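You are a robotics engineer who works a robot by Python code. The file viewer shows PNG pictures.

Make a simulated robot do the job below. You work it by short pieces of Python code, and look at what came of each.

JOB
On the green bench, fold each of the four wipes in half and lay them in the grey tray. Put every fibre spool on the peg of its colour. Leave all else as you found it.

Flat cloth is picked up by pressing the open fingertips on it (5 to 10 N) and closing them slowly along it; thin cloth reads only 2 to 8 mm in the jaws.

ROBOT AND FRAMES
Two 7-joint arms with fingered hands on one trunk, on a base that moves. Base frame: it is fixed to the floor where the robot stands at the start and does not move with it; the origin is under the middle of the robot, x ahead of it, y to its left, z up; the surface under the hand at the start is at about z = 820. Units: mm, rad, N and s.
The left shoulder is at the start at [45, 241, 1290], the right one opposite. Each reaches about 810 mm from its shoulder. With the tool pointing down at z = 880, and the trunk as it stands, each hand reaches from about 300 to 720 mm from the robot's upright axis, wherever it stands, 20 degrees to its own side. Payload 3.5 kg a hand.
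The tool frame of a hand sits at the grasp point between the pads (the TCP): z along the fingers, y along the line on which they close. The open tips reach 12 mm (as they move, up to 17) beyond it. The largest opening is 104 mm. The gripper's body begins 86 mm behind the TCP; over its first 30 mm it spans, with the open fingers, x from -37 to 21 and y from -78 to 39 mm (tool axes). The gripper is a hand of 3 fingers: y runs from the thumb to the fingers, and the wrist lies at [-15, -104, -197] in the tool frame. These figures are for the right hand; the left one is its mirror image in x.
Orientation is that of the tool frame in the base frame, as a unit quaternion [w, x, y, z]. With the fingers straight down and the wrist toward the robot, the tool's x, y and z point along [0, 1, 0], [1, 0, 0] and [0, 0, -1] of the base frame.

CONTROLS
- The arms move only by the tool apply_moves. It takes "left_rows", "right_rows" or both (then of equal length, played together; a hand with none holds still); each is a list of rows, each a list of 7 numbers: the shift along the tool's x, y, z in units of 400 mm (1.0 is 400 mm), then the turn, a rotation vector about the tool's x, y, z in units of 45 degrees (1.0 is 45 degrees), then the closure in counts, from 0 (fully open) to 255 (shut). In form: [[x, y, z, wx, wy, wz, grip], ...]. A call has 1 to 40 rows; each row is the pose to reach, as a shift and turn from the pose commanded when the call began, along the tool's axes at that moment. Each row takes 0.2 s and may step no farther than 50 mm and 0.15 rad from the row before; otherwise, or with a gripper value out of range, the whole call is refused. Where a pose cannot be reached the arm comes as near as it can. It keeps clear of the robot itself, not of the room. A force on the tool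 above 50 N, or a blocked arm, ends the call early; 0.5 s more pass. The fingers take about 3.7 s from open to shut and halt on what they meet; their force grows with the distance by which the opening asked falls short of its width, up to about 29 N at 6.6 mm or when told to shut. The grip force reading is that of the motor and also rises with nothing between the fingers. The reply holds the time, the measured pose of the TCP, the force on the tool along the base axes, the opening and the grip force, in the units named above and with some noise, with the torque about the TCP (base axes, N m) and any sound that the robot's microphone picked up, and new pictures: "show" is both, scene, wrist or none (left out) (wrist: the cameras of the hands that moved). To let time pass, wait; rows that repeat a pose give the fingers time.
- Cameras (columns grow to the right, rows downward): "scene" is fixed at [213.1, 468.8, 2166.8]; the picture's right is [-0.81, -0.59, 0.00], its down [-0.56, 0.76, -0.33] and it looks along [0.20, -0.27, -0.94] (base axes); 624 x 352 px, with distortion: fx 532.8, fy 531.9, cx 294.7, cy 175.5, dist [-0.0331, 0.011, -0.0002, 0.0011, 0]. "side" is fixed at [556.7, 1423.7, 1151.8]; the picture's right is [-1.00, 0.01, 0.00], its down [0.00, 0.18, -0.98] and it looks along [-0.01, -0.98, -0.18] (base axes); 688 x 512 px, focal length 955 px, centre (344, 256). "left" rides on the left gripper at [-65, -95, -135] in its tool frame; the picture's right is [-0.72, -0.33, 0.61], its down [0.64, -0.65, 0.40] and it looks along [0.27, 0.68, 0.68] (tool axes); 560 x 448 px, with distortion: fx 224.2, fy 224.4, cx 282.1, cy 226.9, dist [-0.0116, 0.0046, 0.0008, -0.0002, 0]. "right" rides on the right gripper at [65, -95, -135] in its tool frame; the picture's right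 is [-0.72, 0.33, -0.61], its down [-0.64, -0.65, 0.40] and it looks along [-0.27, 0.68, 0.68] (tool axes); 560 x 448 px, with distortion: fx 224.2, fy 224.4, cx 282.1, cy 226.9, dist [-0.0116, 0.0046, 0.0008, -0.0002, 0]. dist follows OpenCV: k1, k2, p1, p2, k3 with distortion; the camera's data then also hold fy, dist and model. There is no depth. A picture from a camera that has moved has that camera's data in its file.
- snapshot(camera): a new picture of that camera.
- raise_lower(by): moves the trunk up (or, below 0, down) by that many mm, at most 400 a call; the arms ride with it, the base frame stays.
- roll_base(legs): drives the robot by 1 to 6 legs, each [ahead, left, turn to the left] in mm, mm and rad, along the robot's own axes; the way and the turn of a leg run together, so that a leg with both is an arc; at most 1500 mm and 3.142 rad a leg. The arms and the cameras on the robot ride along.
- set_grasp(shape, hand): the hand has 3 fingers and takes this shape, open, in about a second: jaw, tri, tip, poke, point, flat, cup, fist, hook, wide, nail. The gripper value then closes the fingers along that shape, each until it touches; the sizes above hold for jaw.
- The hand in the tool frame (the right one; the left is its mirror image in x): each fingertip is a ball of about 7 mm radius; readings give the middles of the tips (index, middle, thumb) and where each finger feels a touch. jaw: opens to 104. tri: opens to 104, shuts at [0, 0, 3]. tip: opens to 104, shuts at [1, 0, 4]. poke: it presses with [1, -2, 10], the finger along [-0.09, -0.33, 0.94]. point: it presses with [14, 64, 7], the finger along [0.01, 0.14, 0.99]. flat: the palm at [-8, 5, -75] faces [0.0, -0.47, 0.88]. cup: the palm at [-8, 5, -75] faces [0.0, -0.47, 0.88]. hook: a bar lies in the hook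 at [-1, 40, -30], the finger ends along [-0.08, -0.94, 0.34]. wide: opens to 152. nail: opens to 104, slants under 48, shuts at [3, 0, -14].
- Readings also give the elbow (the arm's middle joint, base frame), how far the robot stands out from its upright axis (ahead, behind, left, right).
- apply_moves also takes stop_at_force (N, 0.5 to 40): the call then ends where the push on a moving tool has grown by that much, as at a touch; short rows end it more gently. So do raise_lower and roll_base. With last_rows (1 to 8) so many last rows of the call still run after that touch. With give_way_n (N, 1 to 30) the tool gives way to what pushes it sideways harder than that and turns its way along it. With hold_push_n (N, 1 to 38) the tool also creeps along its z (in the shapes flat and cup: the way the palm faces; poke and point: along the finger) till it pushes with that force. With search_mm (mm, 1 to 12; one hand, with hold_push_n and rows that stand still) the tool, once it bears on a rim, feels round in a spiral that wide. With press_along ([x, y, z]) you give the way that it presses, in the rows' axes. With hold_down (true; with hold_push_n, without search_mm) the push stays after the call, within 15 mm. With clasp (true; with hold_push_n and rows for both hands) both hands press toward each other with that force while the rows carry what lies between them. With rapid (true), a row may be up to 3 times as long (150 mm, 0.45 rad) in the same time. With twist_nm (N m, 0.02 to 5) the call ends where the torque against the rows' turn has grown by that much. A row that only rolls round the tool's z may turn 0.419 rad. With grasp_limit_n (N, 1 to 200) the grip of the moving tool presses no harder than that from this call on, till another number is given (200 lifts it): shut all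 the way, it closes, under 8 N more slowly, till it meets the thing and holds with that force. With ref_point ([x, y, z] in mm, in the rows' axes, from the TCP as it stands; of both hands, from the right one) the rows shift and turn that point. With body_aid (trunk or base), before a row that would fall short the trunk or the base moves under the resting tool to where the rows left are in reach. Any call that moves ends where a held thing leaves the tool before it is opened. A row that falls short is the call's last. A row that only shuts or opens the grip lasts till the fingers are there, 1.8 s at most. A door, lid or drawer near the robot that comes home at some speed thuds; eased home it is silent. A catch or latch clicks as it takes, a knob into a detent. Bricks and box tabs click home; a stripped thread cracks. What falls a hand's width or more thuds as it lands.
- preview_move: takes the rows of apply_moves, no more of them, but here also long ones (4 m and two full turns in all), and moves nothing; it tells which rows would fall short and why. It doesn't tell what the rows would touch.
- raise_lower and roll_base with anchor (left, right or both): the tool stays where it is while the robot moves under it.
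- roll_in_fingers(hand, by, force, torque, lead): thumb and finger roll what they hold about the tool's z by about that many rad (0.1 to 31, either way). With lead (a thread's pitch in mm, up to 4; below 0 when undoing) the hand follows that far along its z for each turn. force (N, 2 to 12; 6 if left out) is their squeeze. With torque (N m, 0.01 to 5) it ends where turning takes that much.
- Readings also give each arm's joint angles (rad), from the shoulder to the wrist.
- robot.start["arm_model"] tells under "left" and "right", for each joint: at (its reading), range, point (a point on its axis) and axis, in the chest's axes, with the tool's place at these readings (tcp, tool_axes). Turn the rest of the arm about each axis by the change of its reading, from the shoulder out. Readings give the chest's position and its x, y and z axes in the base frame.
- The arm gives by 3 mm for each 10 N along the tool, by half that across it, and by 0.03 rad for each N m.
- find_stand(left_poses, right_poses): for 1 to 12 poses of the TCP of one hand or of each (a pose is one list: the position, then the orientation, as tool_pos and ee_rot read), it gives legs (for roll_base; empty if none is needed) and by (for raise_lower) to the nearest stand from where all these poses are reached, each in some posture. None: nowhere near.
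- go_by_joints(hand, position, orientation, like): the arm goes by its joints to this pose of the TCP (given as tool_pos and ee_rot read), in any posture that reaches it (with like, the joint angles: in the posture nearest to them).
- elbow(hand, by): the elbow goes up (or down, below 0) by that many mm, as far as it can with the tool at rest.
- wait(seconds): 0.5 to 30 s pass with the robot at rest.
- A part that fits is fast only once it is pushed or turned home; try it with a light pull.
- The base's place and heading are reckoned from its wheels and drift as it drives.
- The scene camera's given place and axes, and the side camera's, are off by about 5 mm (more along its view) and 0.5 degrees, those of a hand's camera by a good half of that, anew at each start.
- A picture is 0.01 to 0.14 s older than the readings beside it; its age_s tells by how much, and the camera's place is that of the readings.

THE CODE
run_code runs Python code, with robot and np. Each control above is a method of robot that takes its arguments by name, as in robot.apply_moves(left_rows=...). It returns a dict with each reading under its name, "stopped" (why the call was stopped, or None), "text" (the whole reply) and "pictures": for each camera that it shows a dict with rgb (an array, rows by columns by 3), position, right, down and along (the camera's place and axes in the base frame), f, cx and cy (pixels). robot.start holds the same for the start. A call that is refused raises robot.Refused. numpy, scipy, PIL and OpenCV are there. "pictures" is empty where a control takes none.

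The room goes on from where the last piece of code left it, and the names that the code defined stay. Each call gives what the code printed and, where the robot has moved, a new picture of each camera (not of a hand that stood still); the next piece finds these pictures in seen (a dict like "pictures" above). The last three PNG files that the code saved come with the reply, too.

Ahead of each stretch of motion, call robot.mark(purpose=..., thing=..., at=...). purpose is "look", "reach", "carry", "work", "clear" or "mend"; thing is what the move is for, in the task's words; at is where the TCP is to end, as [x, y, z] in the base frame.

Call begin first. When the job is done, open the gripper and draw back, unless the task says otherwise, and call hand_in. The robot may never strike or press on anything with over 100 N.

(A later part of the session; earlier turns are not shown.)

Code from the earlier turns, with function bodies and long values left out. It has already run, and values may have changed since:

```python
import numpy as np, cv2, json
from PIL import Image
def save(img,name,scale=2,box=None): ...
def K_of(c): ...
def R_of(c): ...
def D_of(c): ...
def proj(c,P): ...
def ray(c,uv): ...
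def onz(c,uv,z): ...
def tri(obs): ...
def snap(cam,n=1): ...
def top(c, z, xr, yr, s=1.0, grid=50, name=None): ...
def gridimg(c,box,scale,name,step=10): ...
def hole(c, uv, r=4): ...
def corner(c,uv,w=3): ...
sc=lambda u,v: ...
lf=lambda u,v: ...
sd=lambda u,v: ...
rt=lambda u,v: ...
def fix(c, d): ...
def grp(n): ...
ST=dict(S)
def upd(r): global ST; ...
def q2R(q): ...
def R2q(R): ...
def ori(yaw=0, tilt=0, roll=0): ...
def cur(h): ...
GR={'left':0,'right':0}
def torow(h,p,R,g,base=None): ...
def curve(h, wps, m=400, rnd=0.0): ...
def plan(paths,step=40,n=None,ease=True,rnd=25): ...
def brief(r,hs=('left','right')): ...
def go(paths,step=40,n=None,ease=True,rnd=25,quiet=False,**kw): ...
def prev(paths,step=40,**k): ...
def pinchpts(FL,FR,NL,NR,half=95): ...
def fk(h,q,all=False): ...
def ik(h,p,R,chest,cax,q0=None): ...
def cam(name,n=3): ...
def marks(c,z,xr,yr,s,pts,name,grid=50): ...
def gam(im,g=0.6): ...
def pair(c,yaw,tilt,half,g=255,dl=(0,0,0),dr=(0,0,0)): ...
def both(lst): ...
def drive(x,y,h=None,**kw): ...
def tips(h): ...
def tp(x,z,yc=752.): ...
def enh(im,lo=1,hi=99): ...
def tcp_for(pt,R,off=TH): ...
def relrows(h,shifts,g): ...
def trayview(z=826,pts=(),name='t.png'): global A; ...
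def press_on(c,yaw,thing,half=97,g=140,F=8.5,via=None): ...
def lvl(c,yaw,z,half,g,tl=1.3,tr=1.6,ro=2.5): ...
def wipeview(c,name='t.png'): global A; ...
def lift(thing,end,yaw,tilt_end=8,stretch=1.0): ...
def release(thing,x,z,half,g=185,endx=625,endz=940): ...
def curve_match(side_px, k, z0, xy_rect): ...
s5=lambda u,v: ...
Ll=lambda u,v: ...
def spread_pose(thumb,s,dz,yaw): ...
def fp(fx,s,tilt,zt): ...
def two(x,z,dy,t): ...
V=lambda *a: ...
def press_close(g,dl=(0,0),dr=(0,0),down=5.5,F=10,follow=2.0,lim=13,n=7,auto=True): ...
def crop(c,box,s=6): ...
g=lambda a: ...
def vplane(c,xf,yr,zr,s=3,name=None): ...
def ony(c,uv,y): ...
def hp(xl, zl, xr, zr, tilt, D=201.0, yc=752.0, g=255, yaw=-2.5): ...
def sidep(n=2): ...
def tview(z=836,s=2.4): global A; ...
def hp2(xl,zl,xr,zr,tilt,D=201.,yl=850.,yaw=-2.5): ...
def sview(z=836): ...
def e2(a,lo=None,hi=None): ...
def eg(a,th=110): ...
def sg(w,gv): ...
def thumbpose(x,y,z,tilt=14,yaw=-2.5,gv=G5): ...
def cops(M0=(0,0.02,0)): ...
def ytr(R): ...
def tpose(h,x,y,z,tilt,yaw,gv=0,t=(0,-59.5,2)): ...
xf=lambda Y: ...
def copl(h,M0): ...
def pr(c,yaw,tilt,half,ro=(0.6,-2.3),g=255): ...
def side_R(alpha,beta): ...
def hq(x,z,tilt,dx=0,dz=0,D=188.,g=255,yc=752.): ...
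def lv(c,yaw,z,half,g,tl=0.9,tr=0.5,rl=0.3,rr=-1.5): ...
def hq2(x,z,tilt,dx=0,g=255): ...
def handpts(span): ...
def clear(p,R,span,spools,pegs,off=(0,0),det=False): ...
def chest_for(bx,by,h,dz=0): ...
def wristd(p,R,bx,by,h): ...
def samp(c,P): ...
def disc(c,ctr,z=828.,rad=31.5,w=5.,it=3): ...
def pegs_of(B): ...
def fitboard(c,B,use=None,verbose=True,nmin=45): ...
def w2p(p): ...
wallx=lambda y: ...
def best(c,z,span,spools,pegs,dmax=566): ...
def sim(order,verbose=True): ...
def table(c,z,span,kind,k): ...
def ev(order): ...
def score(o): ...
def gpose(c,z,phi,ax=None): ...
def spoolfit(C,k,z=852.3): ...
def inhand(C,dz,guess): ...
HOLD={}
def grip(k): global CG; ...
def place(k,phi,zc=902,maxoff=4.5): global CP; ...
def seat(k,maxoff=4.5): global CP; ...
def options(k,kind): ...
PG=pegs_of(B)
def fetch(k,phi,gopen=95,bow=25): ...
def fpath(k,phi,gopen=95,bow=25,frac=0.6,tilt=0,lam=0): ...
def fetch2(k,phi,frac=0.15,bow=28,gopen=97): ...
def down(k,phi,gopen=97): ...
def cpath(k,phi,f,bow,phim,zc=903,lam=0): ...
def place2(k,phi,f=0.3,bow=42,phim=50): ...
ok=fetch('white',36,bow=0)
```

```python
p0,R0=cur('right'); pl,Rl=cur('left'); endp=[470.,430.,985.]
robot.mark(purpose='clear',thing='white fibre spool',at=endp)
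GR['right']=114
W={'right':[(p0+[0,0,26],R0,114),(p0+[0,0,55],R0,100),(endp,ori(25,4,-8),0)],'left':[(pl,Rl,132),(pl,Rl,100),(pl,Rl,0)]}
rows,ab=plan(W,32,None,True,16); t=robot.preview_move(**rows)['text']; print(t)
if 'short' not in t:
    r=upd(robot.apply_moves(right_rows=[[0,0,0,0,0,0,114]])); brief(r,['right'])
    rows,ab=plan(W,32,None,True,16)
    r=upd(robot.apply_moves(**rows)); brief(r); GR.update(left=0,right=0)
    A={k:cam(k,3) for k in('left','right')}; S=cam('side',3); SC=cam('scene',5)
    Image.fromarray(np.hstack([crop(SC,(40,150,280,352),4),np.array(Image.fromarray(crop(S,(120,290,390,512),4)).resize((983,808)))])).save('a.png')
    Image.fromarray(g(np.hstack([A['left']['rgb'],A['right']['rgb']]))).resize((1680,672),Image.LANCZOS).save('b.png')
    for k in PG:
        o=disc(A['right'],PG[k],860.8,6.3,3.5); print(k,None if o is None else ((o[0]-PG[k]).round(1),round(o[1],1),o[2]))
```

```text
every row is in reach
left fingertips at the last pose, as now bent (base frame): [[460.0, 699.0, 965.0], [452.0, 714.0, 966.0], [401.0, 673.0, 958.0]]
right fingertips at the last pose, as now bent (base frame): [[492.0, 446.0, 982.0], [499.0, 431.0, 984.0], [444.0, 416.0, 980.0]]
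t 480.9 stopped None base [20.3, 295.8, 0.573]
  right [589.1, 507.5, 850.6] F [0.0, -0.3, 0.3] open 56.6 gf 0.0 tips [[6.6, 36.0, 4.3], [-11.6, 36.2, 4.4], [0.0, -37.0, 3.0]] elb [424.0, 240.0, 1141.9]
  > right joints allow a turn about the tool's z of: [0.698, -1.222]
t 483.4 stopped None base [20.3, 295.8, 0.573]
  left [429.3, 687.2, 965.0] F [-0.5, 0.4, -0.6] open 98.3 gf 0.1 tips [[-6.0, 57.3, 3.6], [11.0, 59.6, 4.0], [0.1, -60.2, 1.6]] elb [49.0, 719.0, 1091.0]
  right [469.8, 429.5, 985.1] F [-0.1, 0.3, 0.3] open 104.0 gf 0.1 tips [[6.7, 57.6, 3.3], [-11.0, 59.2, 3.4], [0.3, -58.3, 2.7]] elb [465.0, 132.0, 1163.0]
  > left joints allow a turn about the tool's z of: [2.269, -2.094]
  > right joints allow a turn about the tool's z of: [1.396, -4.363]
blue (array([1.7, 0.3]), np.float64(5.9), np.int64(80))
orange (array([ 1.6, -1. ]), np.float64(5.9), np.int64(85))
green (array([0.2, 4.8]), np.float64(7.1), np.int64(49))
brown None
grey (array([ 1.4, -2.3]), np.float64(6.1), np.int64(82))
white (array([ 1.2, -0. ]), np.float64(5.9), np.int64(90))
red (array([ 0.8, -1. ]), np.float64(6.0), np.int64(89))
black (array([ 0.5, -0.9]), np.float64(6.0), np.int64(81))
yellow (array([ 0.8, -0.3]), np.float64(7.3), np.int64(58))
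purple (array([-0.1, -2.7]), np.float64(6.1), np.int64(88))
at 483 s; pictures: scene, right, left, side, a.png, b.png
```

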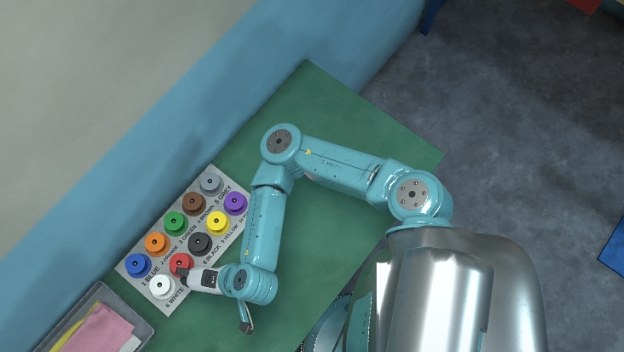

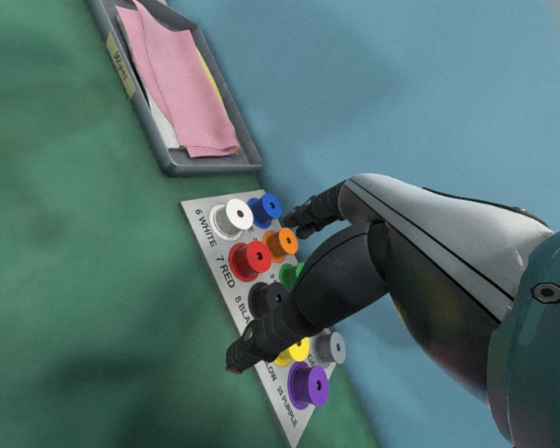

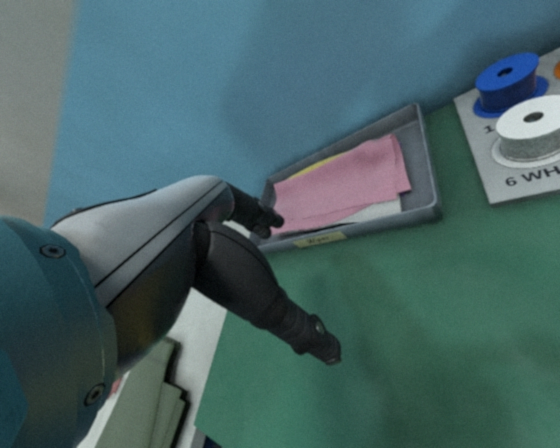

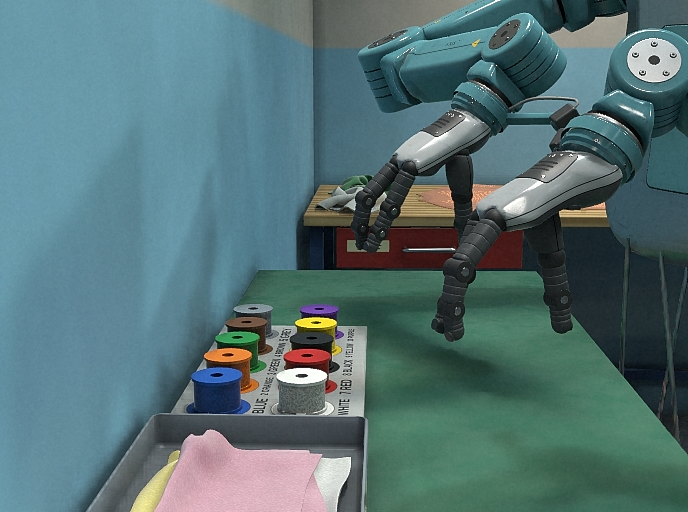

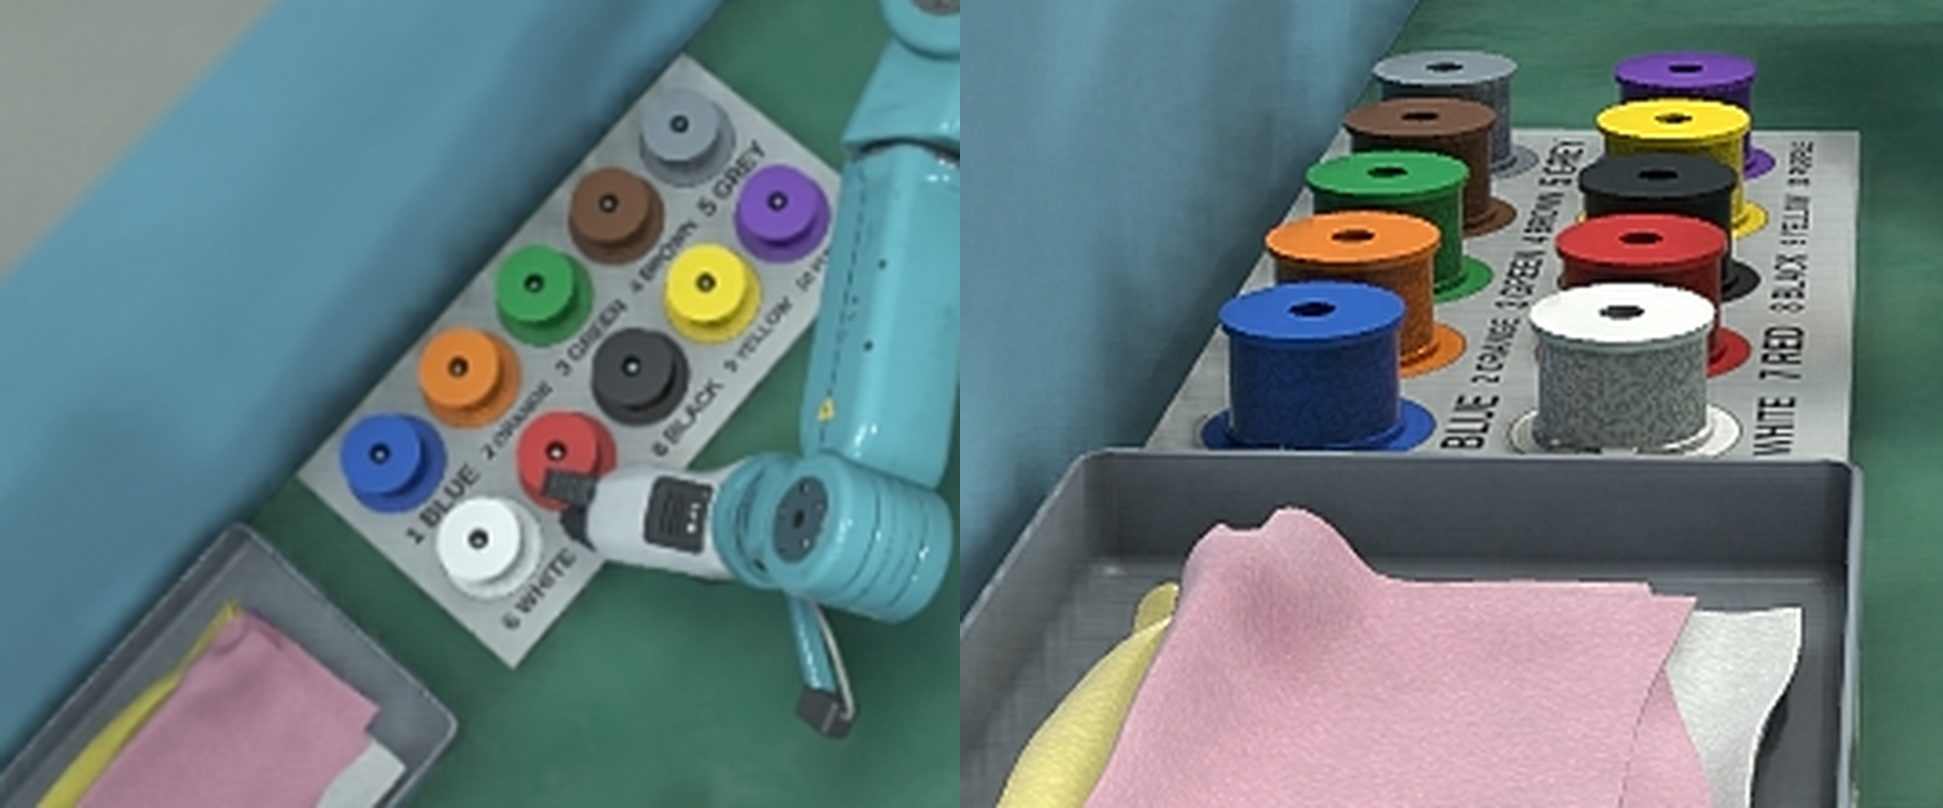

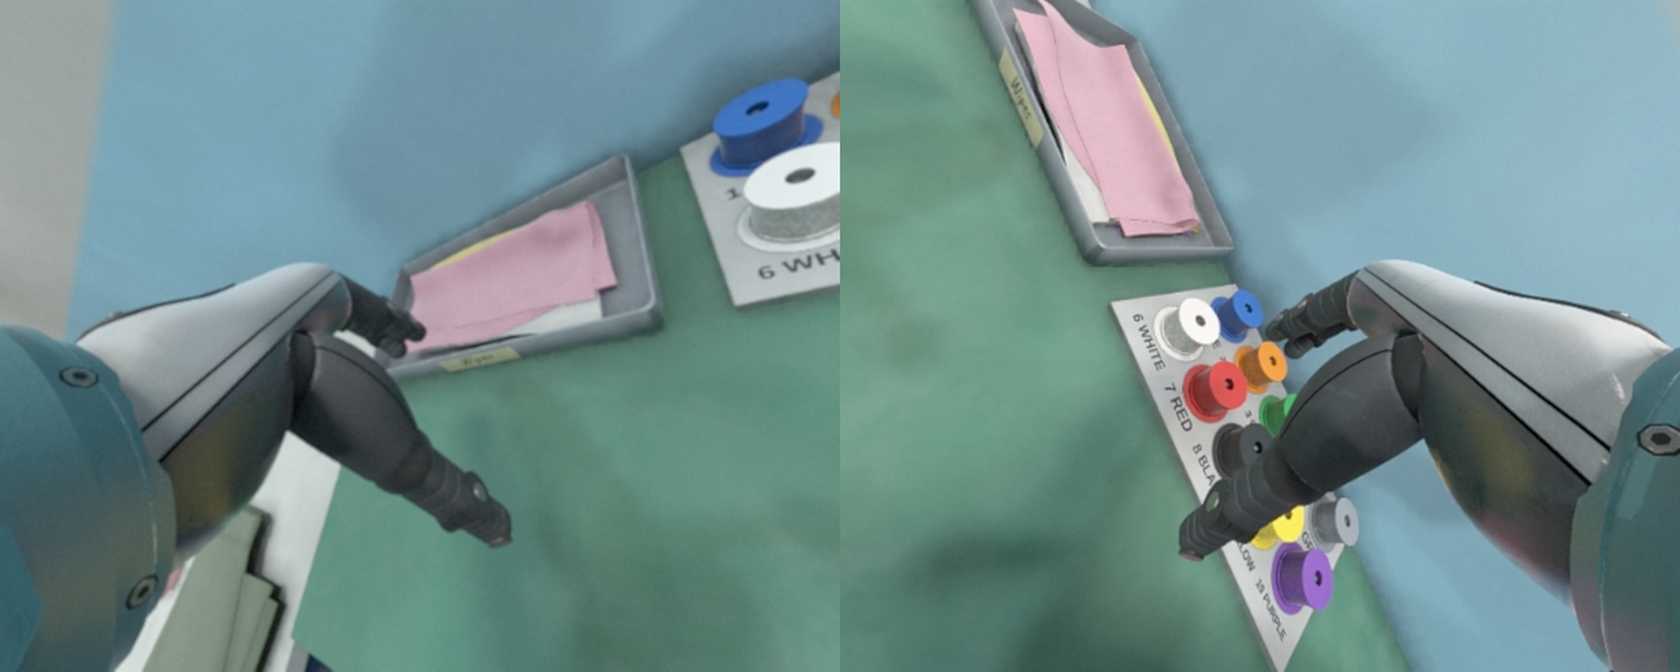

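Request:
hand_in()

```text
Handed in.
```

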